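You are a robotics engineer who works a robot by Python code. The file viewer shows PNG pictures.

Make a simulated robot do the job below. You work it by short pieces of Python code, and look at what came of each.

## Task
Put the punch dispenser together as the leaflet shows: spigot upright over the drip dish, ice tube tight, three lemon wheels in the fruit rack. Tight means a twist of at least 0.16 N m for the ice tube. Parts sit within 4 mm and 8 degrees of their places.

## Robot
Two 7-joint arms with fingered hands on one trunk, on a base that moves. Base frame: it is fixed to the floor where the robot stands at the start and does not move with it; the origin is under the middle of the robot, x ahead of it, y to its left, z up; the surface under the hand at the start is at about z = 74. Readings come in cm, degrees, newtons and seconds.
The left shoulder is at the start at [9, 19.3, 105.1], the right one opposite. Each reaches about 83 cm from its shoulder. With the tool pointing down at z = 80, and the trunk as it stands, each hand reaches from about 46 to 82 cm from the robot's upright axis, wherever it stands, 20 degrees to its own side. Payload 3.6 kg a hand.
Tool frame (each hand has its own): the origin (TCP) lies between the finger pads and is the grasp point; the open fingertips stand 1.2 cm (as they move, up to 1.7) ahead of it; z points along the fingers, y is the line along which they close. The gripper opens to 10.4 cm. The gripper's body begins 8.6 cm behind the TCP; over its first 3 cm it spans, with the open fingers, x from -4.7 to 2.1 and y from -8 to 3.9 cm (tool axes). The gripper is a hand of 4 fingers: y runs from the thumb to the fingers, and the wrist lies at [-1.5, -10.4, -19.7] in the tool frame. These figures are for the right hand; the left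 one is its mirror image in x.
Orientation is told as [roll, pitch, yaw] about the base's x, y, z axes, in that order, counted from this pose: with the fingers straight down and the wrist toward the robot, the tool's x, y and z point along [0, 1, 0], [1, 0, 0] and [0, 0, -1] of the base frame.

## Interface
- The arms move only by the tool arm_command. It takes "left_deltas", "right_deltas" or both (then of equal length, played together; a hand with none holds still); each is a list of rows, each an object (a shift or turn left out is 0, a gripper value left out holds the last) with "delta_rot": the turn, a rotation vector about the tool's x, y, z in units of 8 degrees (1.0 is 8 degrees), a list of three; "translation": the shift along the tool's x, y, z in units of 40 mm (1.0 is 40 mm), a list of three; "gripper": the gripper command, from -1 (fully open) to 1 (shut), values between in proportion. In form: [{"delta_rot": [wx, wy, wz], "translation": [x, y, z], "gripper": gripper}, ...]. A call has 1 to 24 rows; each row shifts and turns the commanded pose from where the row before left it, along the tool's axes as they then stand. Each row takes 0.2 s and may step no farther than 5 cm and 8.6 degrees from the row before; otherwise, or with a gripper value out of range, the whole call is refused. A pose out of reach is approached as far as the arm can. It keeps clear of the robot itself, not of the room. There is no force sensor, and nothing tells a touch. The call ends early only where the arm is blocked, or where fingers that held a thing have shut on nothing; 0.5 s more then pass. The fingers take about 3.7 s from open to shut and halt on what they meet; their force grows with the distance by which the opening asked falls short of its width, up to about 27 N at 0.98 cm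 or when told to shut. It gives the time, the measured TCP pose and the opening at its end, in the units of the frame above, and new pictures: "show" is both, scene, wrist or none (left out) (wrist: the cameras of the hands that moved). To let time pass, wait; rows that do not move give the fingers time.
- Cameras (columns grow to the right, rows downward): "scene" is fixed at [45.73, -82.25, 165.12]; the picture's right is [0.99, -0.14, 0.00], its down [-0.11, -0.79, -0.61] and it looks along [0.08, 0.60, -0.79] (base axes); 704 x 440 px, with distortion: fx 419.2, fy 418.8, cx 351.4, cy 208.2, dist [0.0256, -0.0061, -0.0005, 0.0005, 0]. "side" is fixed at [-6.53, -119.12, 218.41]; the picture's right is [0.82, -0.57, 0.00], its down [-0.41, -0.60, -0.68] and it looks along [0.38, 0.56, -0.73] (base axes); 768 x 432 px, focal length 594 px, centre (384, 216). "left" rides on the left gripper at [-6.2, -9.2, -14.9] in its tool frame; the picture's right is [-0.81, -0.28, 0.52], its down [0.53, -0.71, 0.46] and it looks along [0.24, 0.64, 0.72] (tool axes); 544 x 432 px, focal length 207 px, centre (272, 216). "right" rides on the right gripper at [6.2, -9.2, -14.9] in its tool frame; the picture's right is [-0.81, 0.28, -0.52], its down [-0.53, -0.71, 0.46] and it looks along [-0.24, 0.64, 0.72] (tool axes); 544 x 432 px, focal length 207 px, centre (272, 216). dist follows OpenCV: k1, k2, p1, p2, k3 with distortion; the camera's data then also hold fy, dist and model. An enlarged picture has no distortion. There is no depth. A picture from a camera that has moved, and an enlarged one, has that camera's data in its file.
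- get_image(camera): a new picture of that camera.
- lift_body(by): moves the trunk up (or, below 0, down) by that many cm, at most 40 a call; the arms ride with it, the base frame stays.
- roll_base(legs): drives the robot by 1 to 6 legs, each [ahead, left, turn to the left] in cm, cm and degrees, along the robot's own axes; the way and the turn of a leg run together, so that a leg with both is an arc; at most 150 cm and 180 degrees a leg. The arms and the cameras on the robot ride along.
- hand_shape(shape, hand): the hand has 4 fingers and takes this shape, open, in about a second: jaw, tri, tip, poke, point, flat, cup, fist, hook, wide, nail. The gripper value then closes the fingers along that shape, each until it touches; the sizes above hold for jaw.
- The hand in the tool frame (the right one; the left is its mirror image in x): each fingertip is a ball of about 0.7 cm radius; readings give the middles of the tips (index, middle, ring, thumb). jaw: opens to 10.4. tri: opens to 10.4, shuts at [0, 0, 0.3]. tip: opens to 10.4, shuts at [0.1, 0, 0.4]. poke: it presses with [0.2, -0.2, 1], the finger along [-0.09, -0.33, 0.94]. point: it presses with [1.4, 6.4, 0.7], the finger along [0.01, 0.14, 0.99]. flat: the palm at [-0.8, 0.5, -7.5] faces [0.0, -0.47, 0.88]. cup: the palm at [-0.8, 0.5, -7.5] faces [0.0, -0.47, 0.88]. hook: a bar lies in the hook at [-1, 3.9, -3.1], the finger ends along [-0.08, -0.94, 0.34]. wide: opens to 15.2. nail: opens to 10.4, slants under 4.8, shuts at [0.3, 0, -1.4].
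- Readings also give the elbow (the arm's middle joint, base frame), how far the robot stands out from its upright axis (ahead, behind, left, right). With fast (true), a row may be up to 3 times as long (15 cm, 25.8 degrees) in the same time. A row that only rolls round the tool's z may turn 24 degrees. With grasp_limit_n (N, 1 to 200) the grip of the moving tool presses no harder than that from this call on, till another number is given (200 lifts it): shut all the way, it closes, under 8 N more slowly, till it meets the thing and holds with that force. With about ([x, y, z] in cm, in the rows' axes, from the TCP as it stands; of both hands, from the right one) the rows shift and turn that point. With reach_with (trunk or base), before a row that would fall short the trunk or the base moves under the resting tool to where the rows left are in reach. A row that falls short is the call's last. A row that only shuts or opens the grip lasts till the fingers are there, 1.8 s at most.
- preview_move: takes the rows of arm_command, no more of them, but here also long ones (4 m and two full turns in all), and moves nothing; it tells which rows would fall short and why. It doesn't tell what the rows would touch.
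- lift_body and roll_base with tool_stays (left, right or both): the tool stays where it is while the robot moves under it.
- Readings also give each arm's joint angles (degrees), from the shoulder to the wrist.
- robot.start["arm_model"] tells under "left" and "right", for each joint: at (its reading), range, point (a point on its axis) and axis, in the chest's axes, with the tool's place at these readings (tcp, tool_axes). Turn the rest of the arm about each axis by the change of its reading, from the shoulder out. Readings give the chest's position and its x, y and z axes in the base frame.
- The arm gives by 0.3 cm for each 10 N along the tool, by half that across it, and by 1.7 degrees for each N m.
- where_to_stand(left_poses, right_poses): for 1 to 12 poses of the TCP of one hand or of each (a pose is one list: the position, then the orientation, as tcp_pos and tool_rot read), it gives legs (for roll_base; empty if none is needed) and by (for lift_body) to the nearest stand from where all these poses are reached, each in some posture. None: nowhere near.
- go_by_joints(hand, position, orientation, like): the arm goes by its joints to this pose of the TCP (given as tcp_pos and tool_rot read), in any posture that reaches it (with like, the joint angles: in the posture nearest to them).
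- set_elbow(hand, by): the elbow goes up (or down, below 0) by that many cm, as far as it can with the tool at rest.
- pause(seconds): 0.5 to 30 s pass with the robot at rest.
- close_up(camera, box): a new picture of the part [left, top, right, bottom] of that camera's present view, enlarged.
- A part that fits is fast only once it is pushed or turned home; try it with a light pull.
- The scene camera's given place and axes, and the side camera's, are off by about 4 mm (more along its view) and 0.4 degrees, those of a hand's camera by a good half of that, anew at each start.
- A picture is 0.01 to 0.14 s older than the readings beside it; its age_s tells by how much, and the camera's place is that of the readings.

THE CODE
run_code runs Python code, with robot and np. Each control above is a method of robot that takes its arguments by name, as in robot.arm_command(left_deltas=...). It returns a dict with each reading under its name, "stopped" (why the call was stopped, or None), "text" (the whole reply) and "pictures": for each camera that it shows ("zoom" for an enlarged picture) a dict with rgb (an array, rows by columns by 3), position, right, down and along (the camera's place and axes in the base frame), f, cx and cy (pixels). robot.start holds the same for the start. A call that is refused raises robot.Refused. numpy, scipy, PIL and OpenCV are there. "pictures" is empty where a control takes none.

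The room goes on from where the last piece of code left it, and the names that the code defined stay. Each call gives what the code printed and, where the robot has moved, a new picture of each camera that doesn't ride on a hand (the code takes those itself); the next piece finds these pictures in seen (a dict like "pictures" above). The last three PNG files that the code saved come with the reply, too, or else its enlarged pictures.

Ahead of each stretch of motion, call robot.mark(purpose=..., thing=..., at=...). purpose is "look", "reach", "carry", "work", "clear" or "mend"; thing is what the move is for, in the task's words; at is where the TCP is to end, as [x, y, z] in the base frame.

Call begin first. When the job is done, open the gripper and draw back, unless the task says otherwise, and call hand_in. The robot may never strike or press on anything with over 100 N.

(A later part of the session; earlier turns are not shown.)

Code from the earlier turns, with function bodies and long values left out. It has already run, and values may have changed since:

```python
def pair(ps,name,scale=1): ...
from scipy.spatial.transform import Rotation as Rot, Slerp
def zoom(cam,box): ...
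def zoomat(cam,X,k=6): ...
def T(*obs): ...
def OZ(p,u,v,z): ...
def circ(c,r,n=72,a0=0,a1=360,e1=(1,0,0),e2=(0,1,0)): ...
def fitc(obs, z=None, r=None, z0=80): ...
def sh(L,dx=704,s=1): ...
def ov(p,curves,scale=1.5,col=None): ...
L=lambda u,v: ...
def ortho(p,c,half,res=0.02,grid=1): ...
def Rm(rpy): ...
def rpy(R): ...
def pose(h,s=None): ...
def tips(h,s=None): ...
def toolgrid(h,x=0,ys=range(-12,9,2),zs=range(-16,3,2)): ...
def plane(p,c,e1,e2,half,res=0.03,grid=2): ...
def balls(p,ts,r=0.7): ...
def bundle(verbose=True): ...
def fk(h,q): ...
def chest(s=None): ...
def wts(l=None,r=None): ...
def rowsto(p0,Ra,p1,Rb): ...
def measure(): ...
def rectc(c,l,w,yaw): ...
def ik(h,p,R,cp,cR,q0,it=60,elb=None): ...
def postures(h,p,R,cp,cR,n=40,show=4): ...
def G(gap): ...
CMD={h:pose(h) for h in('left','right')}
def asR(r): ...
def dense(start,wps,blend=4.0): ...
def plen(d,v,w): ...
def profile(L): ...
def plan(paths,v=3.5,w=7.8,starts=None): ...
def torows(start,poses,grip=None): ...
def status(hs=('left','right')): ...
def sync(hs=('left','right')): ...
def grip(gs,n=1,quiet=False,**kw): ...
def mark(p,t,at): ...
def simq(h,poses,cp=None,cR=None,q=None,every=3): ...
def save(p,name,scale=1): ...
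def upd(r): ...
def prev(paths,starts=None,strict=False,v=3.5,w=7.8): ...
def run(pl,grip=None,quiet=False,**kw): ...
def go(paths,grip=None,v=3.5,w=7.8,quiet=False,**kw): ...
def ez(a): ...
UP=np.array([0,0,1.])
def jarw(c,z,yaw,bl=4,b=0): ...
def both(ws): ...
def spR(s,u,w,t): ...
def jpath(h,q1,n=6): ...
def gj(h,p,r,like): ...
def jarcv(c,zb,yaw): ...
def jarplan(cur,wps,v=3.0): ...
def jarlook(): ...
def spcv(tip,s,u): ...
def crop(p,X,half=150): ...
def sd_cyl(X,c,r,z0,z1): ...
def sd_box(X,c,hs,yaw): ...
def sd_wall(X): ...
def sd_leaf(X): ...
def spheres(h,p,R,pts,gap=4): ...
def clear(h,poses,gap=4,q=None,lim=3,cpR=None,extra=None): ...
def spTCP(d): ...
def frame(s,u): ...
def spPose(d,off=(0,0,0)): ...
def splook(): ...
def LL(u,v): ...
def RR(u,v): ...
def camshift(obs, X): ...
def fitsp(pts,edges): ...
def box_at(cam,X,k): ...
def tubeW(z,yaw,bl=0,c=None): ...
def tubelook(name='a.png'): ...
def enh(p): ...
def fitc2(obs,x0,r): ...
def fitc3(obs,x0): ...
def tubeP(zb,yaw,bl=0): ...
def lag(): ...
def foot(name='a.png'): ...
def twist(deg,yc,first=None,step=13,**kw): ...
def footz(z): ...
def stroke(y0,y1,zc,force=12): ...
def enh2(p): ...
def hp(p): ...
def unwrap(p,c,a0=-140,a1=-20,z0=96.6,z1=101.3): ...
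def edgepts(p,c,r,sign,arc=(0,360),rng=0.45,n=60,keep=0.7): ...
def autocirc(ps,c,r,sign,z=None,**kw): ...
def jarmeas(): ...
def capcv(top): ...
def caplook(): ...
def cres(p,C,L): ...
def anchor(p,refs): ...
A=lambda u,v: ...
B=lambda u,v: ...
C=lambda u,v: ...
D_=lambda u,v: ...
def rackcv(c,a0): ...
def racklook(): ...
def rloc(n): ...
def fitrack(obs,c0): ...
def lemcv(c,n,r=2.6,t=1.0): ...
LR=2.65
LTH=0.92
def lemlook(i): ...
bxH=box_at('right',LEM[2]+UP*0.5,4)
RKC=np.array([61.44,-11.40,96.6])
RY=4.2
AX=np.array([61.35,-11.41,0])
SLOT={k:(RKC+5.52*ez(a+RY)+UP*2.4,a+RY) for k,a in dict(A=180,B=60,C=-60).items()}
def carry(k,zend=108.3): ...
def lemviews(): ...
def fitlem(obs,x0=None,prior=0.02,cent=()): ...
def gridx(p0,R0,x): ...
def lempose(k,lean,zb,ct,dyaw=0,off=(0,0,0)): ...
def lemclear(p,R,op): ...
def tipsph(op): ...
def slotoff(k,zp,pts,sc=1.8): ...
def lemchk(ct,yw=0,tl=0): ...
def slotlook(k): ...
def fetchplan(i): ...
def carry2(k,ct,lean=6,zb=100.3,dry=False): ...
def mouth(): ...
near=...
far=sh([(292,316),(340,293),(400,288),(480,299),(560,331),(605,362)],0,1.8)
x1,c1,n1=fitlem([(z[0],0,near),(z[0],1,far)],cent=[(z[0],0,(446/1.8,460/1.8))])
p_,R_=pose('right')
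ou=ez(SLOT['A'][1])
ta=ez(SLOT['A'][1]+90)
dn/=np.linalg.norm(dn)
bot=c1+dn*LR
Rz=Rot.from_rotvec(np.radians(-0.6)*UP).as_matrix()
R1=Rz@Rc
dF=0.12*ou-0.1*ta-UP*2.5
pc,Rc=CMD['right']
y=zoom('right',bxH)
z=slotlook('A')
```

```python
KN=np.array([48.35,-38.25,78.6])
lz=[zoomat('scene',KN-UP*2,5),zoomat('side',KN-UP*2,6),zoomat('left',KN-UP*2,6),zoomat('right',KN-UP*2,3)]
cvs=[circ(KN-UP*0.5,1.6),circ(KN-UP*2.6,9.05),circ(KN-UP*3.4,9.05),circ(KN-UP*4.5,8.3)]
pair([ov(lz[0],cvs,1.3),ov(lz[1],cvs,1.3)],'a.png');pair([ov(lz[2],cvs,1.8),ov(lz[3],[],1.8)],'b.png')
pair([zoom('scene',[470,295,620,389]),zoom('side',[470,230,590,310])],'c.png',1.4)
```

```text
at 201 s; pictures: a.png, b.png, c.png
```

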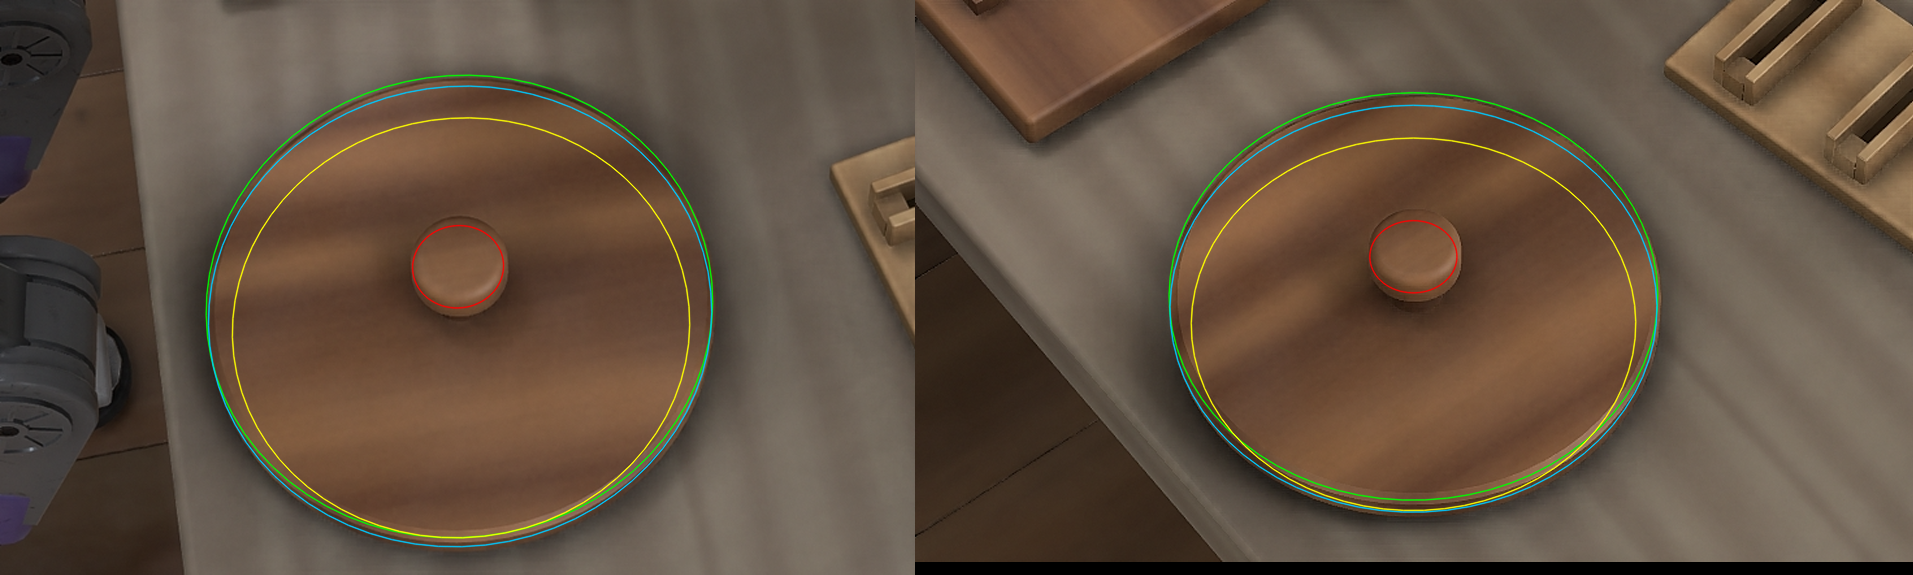

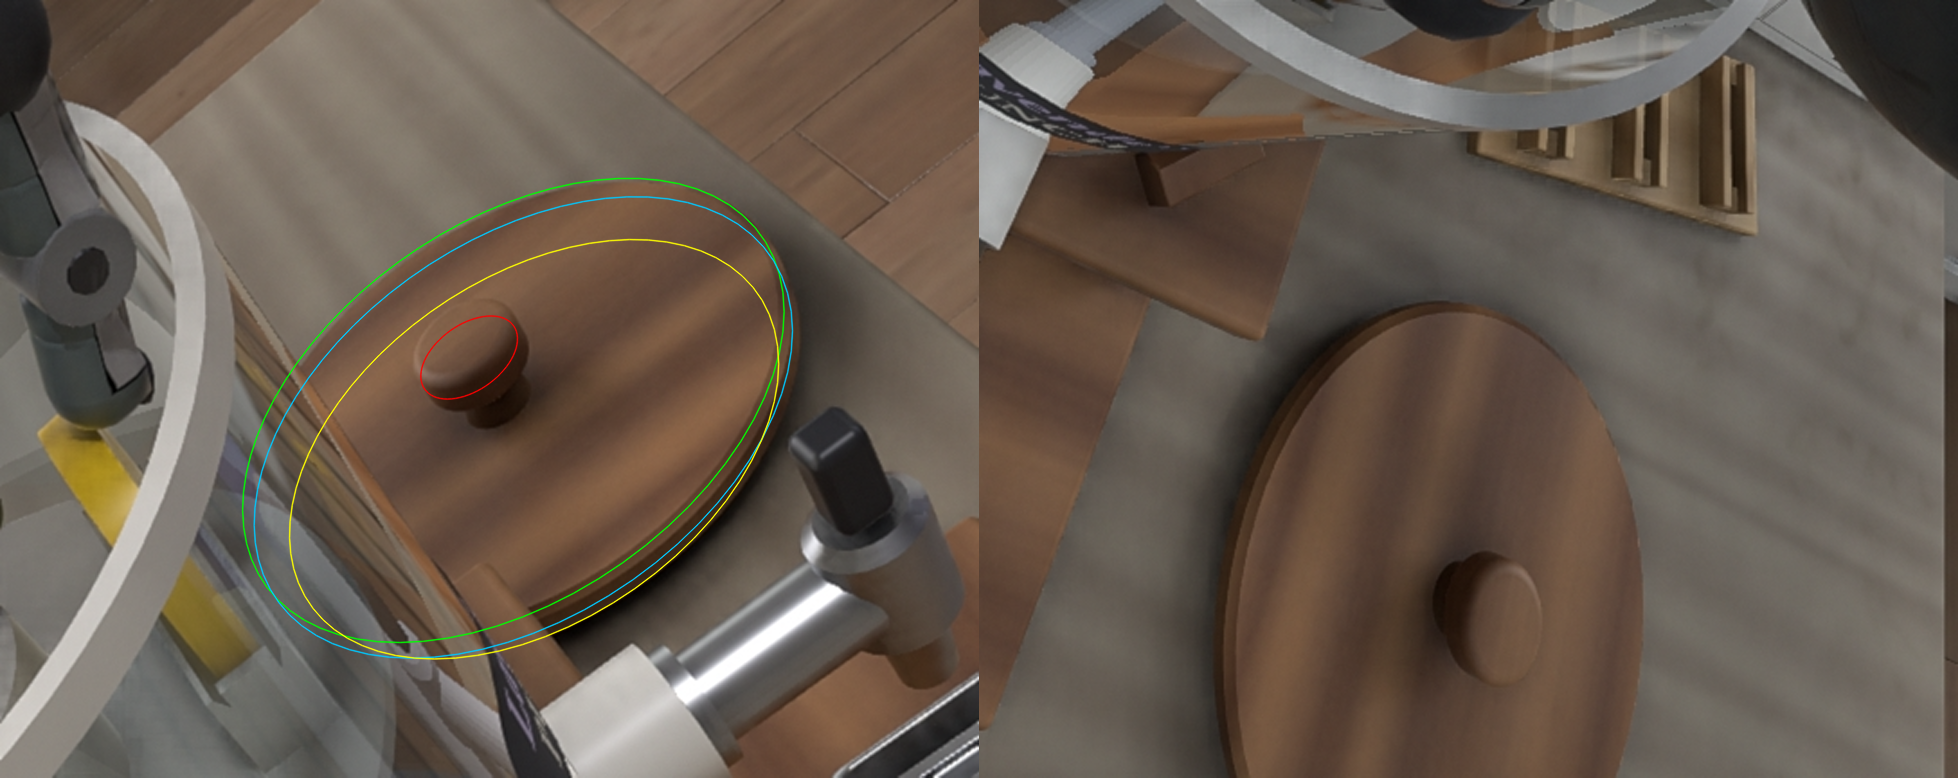

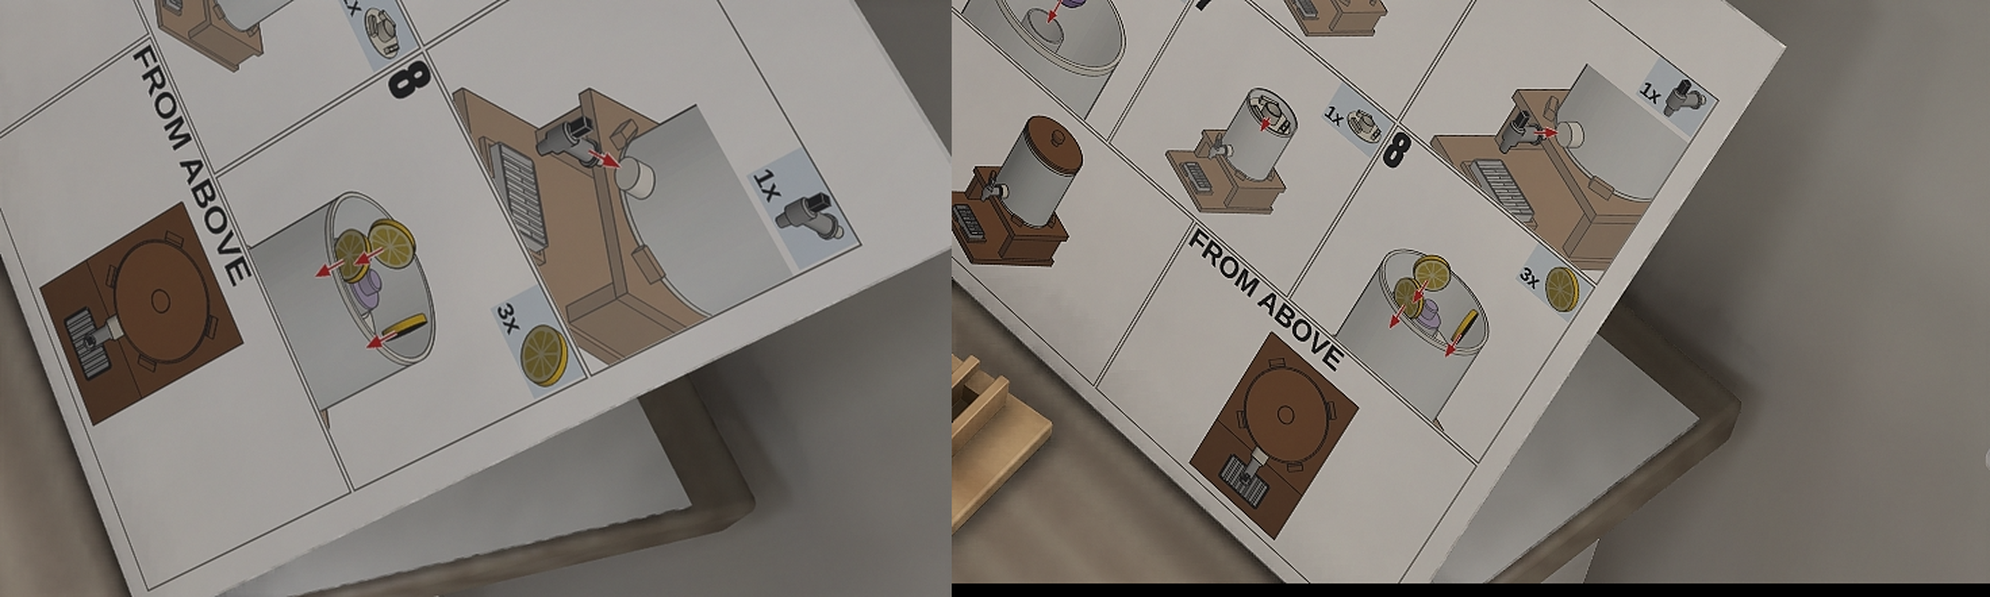

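```python
KN=np.array([48.4,-38.28,78.65]);LY=65
pc,Rc=CMD['right']
pA=pc-Rc[:,2]*6.0
plA=prev({'right':[(pA,Rc)]},strict=True,v=3)
pG=KN-UP*0.5+0.2*ez(LY)
stA={'right':(pA,Rc)}
plB=prev({'right':[(np.array([51,-30,107]),[0,0,55],8),(pG+UP*10,[0,0,LY],4),(pG+UP*3,[0,0,LY])]},starts=stA,v=3.8,w=8.3)
qq=clear('right',plA['right'],1.5,lim=0);qq=clear('right',plB['right'],9,q=qq,lim=5)
pJ=np.array([AX[0],AX[1],108.3])+0.2*ez(LY)
plC=plan({'right':[(pG+UP*12,[0,0,LY],5),(np.array([51,-35,113.5]),[0,0,LY+5],6),(pJ+UP*5,[0,0,LY+5],2),(pJ+UP*2.0,[0,0,LY+5])]},3.2,8,starts={'right':(pG,Rm([0,0,LY]))})
ring=[(8.3*np.cos(t),8.3*np.sin(t),3.2,0.9) for t in np.linspace(0,2*np.pi,24,endpoint=False)]
qq=clear('right',plC['right'][2:-3],3,q=qq,lim=6,extra=ring)
print(np.array([p for p,R in plB['right']]).round(1));print(np.array([p for p,R in plC['right']]).round(1))
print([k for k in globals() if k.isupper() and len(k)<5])
```

```text
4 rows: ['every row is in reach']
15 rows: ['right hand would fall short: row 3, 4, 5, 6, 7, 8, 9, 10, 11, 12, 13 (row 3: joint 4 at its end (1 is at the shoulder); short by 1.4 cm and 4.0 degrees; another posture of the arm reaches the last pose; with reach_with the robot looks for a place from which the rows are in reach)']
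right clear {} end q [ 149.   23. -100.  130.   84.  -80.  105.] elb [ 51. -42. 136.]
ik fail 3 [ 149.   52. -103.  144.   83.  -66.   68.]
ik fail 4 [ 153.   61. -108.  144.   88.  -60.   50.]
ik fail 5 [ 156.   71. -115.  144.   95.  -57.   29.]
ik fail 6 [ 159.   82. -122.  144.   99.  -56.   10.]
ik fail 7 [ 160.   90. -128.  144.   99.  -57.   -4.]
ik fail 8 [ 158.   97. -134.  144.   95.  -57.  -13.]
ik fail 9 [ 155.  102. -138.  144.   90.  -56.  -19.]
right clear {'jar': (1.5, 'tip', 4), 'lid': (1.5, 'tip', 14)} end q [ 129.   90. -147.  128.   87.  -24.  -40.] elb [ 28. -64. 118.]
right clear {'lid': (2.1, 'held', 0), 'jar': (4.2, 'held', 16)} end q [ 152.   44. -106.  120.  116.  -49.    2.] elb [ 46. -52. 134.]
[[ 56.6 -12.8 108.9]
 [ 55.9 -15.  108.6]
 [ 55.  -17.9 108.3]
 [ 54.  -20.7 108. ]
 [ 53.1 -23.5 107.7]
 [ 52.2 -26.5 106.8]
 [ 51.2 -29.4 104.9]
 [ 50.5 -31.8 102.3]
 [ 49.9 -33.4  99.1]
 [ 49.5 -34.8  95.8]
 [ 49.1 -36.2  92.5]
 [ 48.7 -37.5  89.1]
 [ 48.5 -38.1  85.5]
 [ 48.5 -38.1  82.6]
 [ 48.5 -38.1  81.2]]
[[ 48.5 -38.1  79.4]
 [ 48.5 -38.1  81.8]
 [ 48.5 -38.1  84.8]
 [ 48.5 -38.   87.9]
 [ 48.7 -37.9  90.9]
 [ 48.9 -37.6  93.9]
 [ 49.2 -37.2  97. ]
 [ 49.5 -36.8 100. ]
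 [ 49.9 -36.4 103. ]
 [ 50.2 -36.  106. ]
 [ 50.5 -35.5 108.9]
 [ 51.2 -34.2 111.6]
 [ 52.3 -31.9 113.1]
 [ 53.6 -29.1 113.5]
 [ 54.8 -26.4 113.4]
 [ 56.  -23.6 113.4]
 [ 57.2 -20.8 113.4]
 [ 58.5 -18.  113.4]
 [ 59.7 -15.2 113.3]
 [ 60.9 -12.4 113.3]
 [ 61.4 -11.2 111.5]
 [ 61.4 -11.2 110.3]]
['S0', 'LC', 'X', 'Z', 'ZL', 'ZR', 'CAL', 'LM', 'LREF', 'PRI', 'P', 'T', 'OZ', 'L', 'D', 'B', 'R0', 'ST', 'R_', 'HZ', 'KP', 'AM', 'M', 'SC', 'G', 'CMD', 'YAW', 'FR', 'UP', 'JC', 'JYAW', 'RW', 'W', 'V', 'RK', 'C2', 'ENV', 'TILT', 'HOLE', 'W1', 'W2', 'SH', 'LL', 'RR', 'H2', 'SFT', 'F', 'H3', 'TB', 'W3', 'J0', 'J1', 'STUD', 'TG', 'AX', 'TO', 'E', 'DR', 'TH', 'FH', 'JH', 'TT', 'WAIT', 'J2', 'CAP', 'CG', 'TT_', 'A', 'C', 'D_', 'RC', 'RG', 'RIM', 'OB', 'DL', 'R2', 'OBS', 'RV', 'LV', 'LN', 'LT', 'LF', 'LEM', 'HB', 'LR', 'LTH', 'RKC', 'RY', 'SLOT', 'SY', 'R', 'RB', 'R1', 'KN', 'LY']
at 201 s; pictures: scene, side
```

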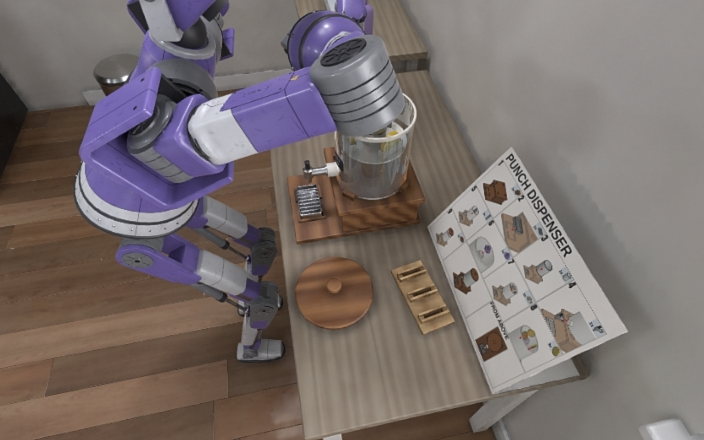

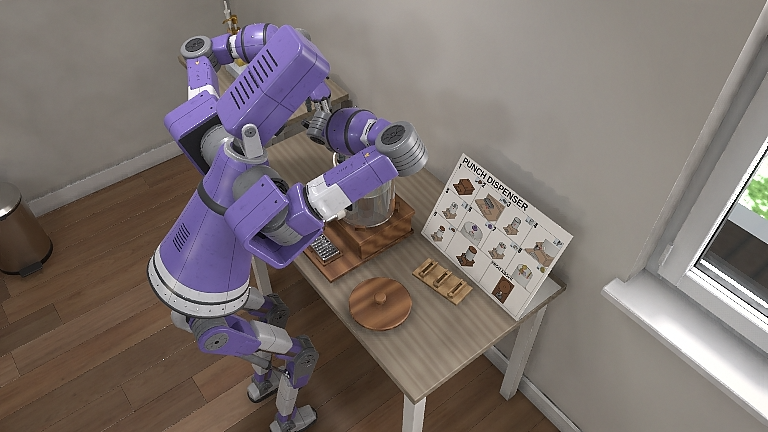

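```python
LY=100
pA=pc-Rc[:,2]*6.5;stA={'right':(pA,Rc)}
plA=prev({'right':[(pA,Rc)]},strict=True,v=3)
pG=KN-UP*0.5+0.2*ez(LY)
WB=[(np.array([57,-29,109]),[0,0,75],8),(pG+UP*10,[0,0,LY],4),(pG+UP*3,[0,0,LY])]
plB=plan({'right':WB},3.8,8.3,starts=stA)
prev({'right':[(pA,Rc,0)]+WB},v=3.8,w=8.3)
qq=clear('right',plA['right'],1.5,lim=0);qq=clear('right',plB['right'],9,q=qq,lim=5)
pJ=np.array([AX[0],AX[1],108.3])+0.2*ez(LY)
WC=[(pG+UP*12,[0,0,LY],5),(np.array([53,-35,113.5]),[0,0,LY],6),(pJ+UP*5,[0,0,LY],2),(pJ+UP*2.0,[0,0,LY])]
plC=plan({'right':WC},3.2,8,starts={'right':(pG,Rm([0,0,LY]))})
qq=clear('right',plC['right'][2:-3],3,q=qq,lim=6,extra=ring)
prev({'right':[(pA,Rc,0)]+WB+[(pG,[0,0,LY],0)]+WC+[(pJ,[0,0,LY])]},v=3.8,w=8.3);
print(np.array([p for p,R in plB['right']]).round(1))
```

```text
4 rows: ['every row is in reach']
20 rows: ['every row is in reach']
right clear {} end q [150.  23. -99. 129.  85. -81. 104.] elb [ 51. -42. 136.]
right clear {'jar': (2.3, 'tip', 7), 'lid': (1.5, 'tip', 17)} end q [ 107.   81. -120.  118.  113.  -44.  -85.] elb [ 33. -63. 117.]
right clear {'lid': (2.4, 'held', 0), 'jar': (4.2, 'held', 15)} end q [138.  41. -94. 108. 131. -65. -37.] elb [ 49. -51. 129.]
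37 rows: ['every row is in reach']
[[ 57.  -12.4 109.5]
 [ 57.  -14.  109.4]
 [ 57.  -16.  109.4]
 [ 57.  -17.9 109.3]
 [ 57.  -19.9 109.2]
 [ 57.  -21.9 109.2]
 [ 56.9 -23.9 108.9]
 [ 56.7 -25.9 108.3]
 [ 56.2 -28.  107.1]
 [ 55.3 -30.3 105. ]
 [ 54.1 -32.  102. ]
 [ 52.8 -33.4  98.8]
 [ 51.5 -34.8  95.7]
 [ 50.2 -36.2  92.5]
 [ 49.  -37.4  89.2]
 [ 48.4 -38.1  85.6]
 [ 48.4 -38.1  82.6]
 [ 48.4 -38.1  81.2]]
at 201 s; pictures: scene, side
```

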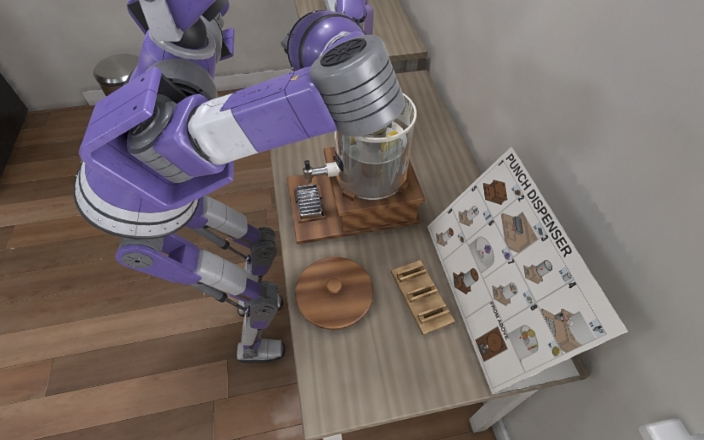

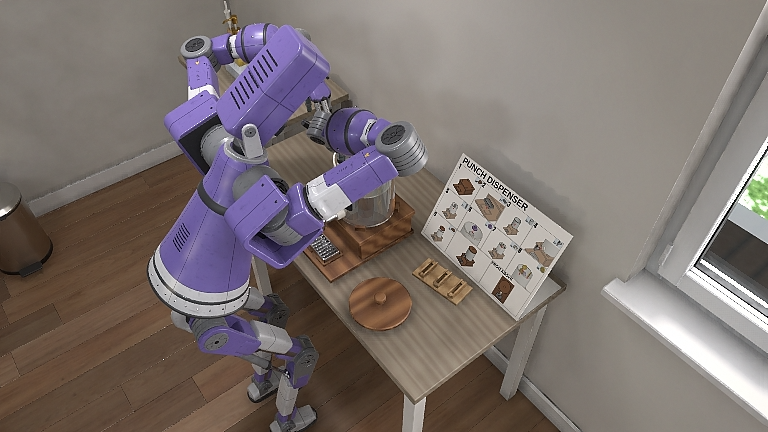

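```python
mark('clear','lemon wheel',pA);run(plA)
upd(robot.hand_shape(shape='tri',hand='right'));sync();status(['right'])
vz=[zoomat('right',RKC+UP*3,2.6),zoomat('left',RKC+UP*3,5)]
lc=sum([lemcv(SLOT[k][0]+UP*0.7,ez(SLOT[k][1]),LR,LTH)[:2] for k in 'ABC'],[])
pair(vz,'a.png',1.8);pair([ov(p,lc,1.8) for p in vz],'b.png')
```

```text
right [57.08, -11.58, 109.64] [0.0, 4.5, 4.0] cmd [ 57.02 -11.66 109.47] [0.  4.5 3.6] gap 1.5 
   q [149.6, 22.9, -99.3, 129.2, 85.0, -80.4, 103.4] elbow [50.63, -41.92, 136.26] 
   tips [[0.05, 1.37, 0.45], [-0.92, -0.38, -4.75], [-2.46, -0.71, -5.6], [0.0, -1.49, 0.26]]
right [57.07, -11.61, 109.62] [0.0, 4.5, 4.0] cmd [ 57.07 -11.61 109.62] [0.  4.5 4. ] gap 9.24 
   q [149.6, 22.9, -99.3, 129.3, 85.0, -80.4, 103.4] elbow [50.63, -41.92, 136.26] 
   tips [[0.79, 5.8, 0.33], [-0.88, 5.33, 0.4], [-2.46, -0.71, -5.6], [0.03, -5.95, 0.14]]
at 205 s; pictures: scene, side, a.png, b.png
```

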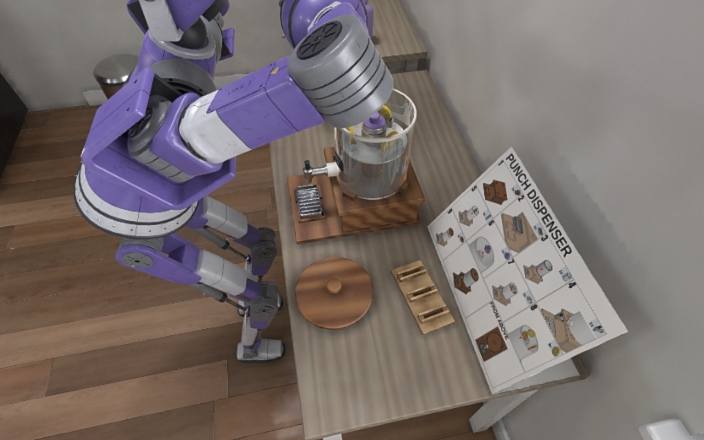

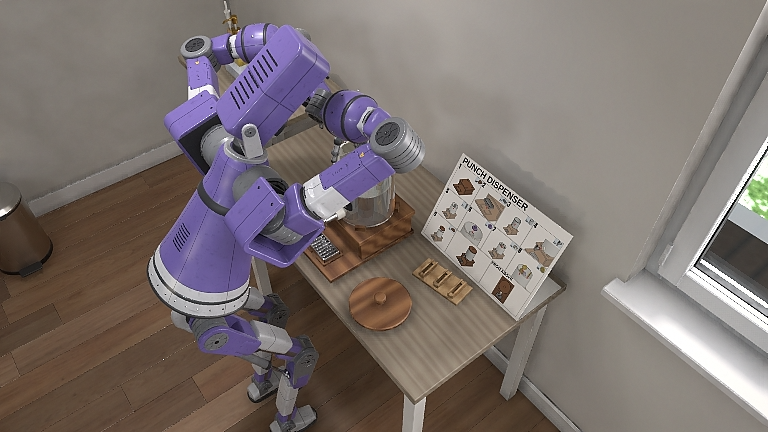

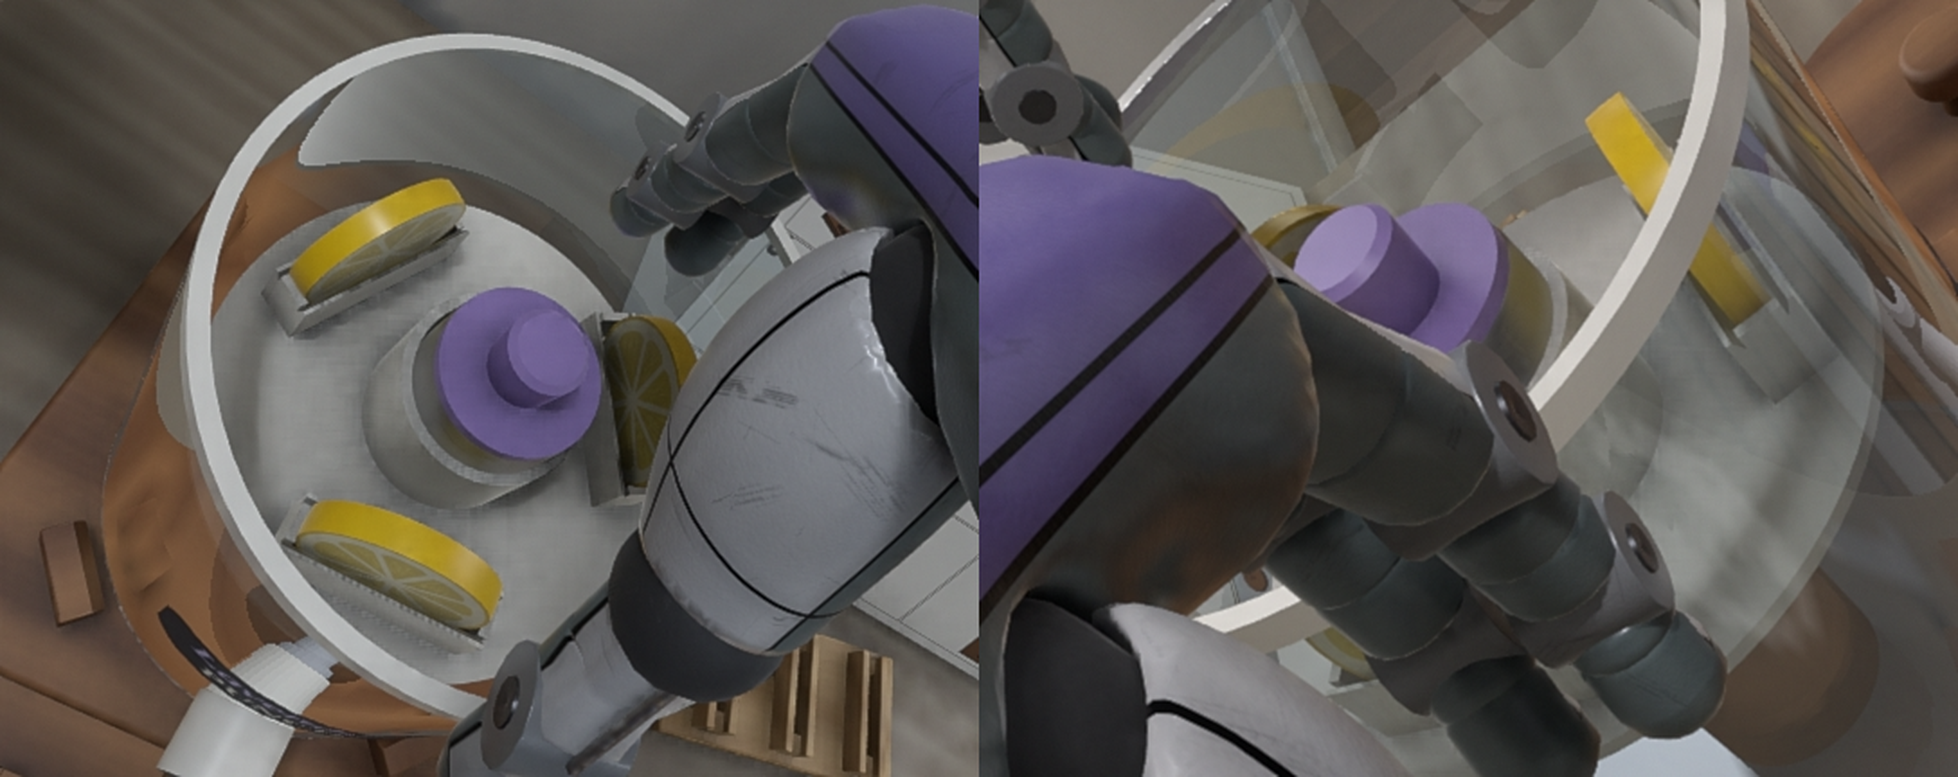

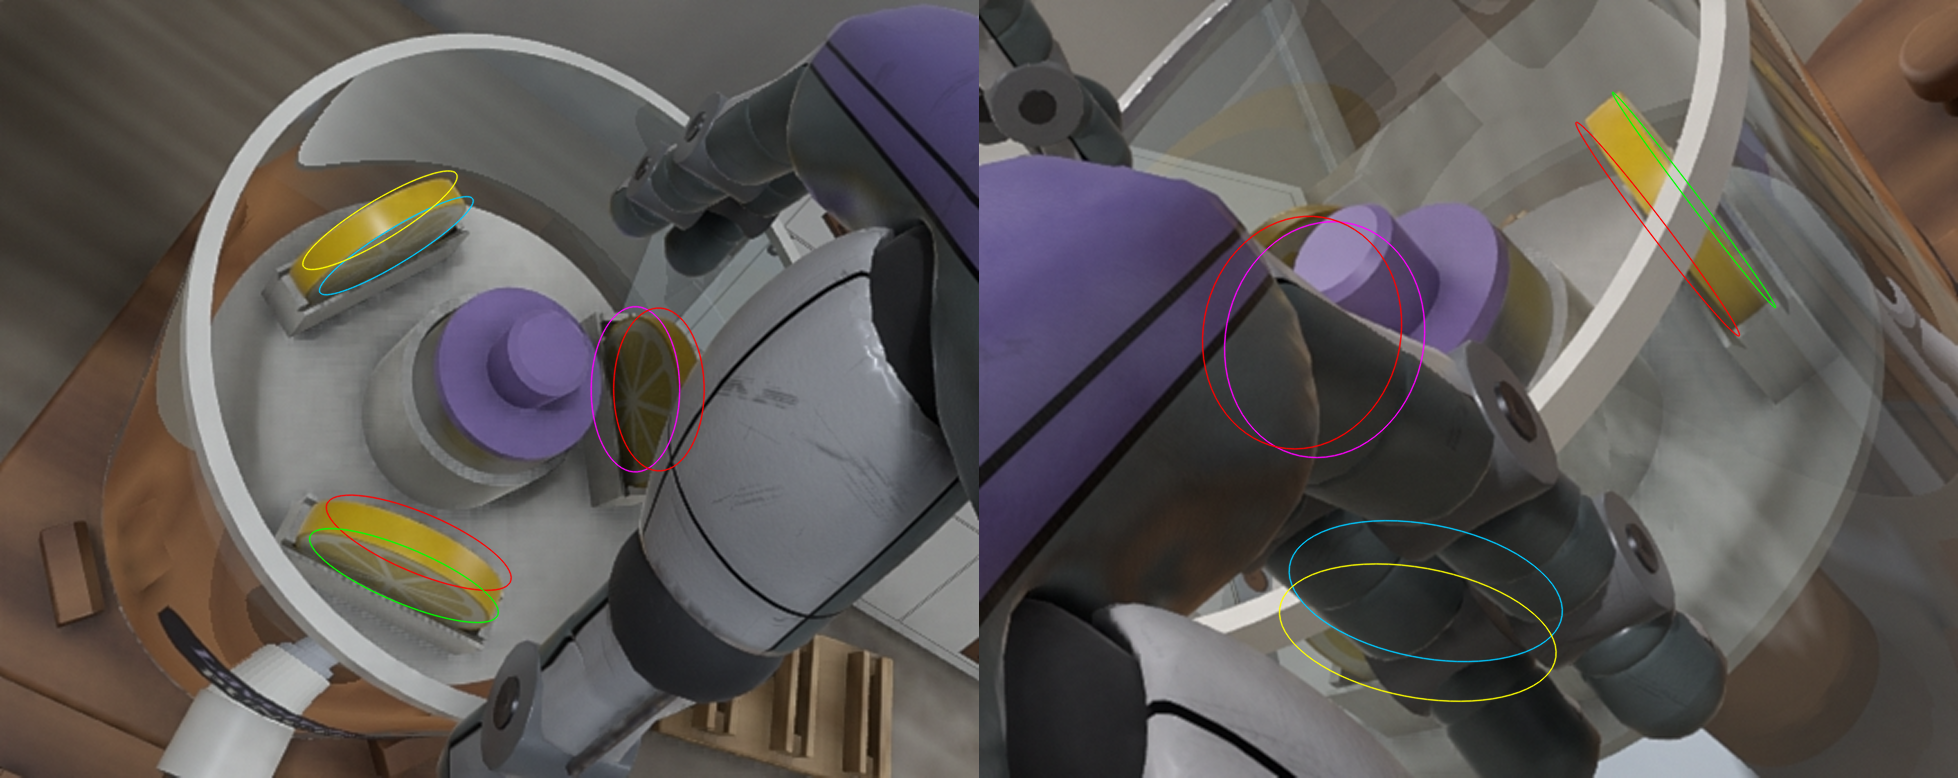

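```python
mark('reach','lid',pG)
go({'right':WB},grip={'right':G(5.3)},v=3.8,w=8.3,grasp_limit_n=16)
kz=[zoomat('right',KN,3),zoomat('left',KN,6),zoomat('side',KN,6)]
cvs=[circ(KN-UP*0.3,1.7),circ(KN-UP*1.05,1.7),circ(KN-UP*2.8,8.85)]
pair([ov(p,cvs+balls(p,tips('right')[[0,1,3]]),1.2) for p in kz],'a.png')
jz=[zoomat('scene',RKC+UP*4,5.5),zoomat('side',RKC+UP*4,6)]
pair(jz,'b.png',1.35);pair([ov(p,lc+rackcv(RKC,RY+60)[2:],1.35) for p in jz],'c.png')
```

```text
18 rows: ['every row is in reach']
right [48.2, -38.27, 80.91] [0.1, -0.1, 99.7] cmd [ 48.37 -38.08  81.15] [  0.   0. 100.] gap 5.29 
   q [107.6, 81.0, -121.4, 118.6, 113.1, -43.6, -85.3] elbow [32.63, -62.42, 117.49] 
   tips [[0.78, 3.28, 0.4], [-0.85, 3.48, 0.39], [-2.51, -0.69, -5.53], [0.01, -3.39, 0.33]]
at 210 s; pictures: scene, side, a.png, b.png, c.png
```

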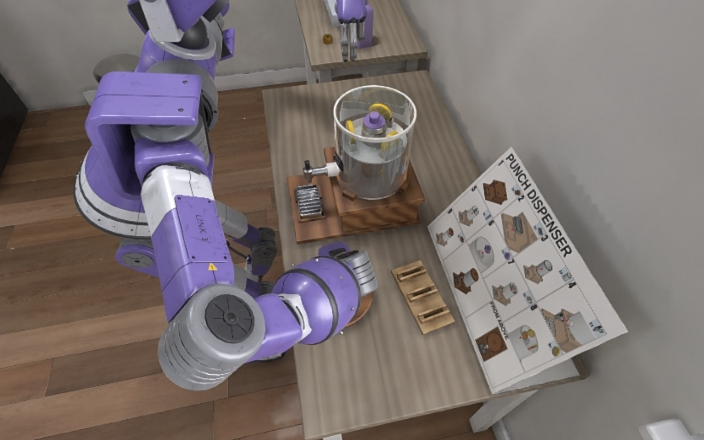

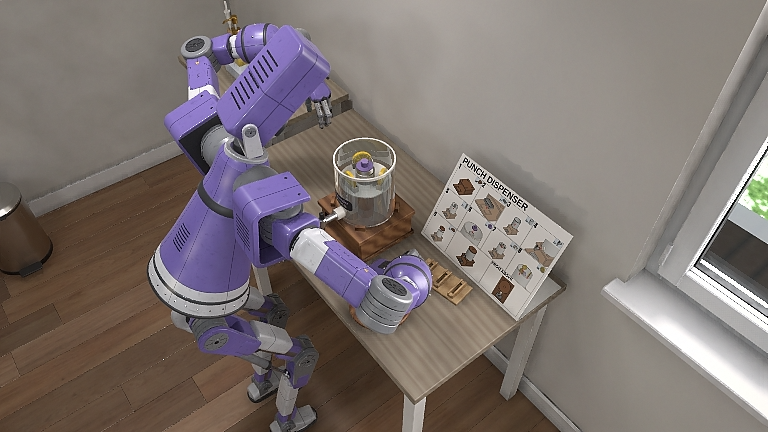

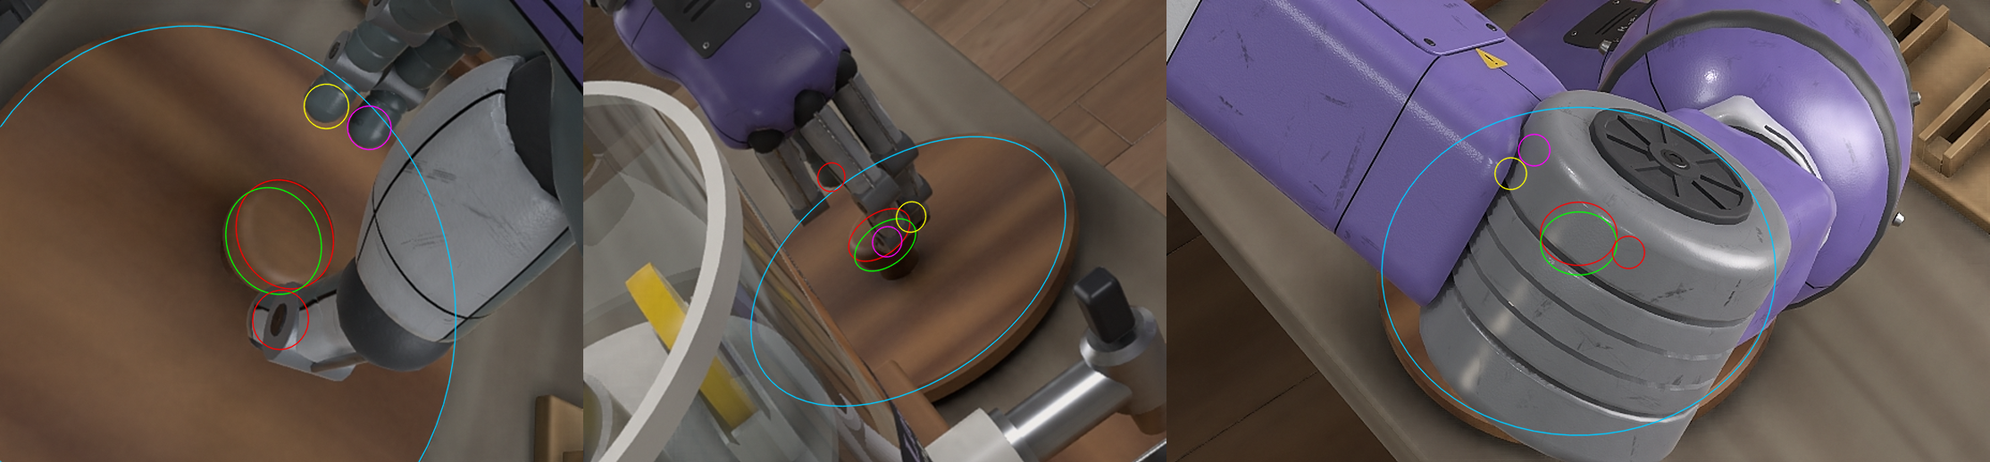

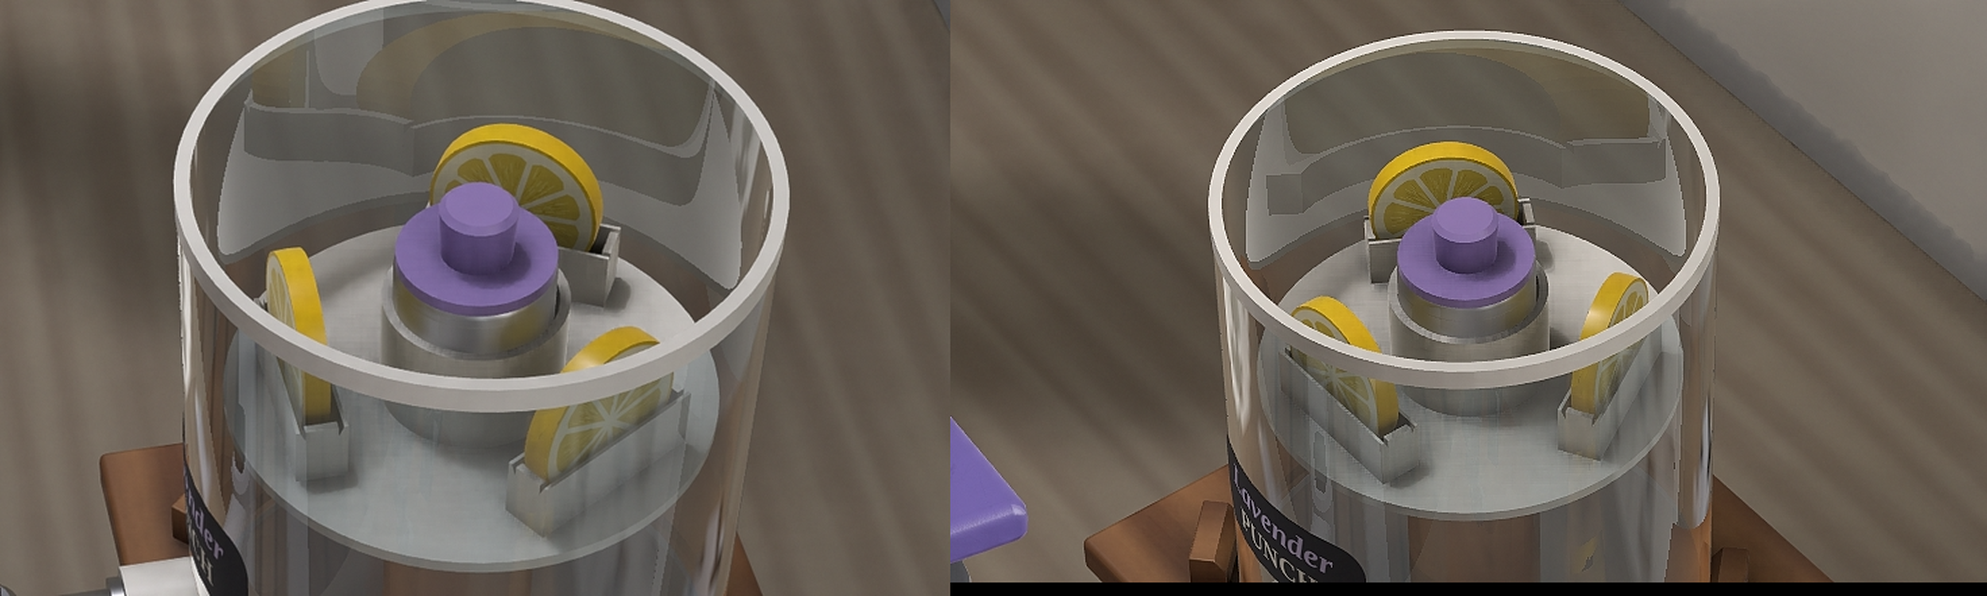

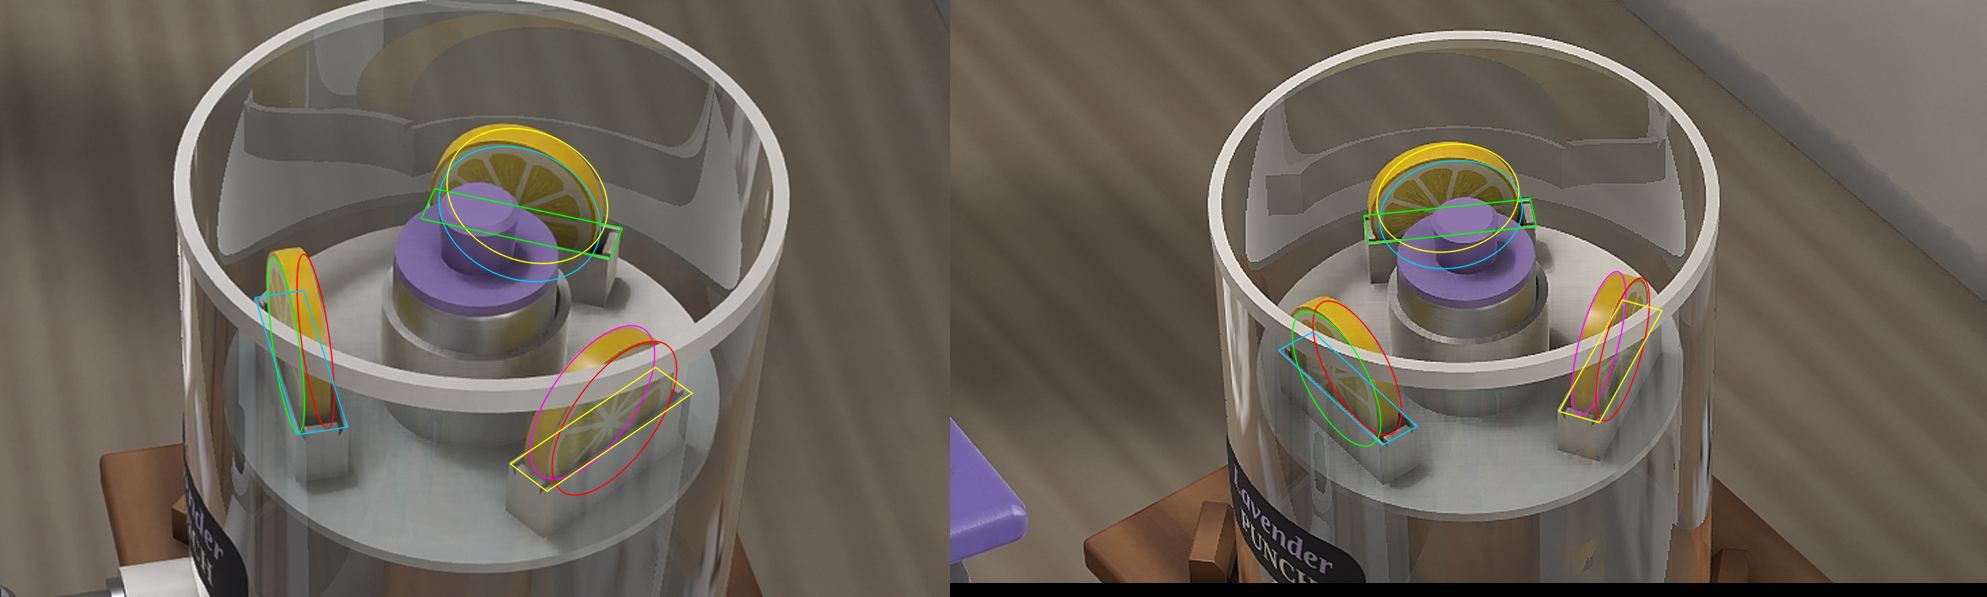

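```python
go({'right':[(pG+[0.08,0.08,0.05],[0,0,LY])]},v=1.6)
grip({'right':1},grasp_limit_n=16)
p_,R_=pose('right')
kz=[zoomat('right',KN,2),zoomat('left',KN,6)];KZ0=kz;PG0=(p_,R_,CMD['right'])
pair([ov(p,cvs,1.8) for p in kz],'a.png');print(R_.T@(KN-p_))
```

```text
4 rows: ['every row is in reach']
right [48.42, -37.98, 78.17] [-0.2, 0.0, 99.6] cmd [ 48.45 -38.    78.2 ] [  0.   0. 100.] gap 5.29 
   q [103.1, 77.3, -121.7, 114.6, 114.7, -39.3, -88.7] elbow [34.31, -62.23, 116.32] 
   tips [[0.78, 3.28, 0.4], [-0.85, 3.48, 0.39], [-2.51, -0.69, -5.53], [0.01, -3.39, 0.33]]
right [48.4, -37.96, 78.22] [-0.2, 0.0, 99.6] cmd [ 48.45 -38.    78.2 ] [  0.   0. 100.] gap 2.43 
   q [103.1, 77.4, -121.6, 114.7, 114.6, -39.3, -88.5] elbow [34.31, -62.23, 116.32] 
   tips [[0.88, 1.61, 0.41], [-0.93, 1.7, 0.39], [-2.49, -0.72, -6.07], [-0.04, -2.4, 0.24]]
[ 0.05 -0.32 -0.43]
at 213 s; pictures: scene, side, a.png
```

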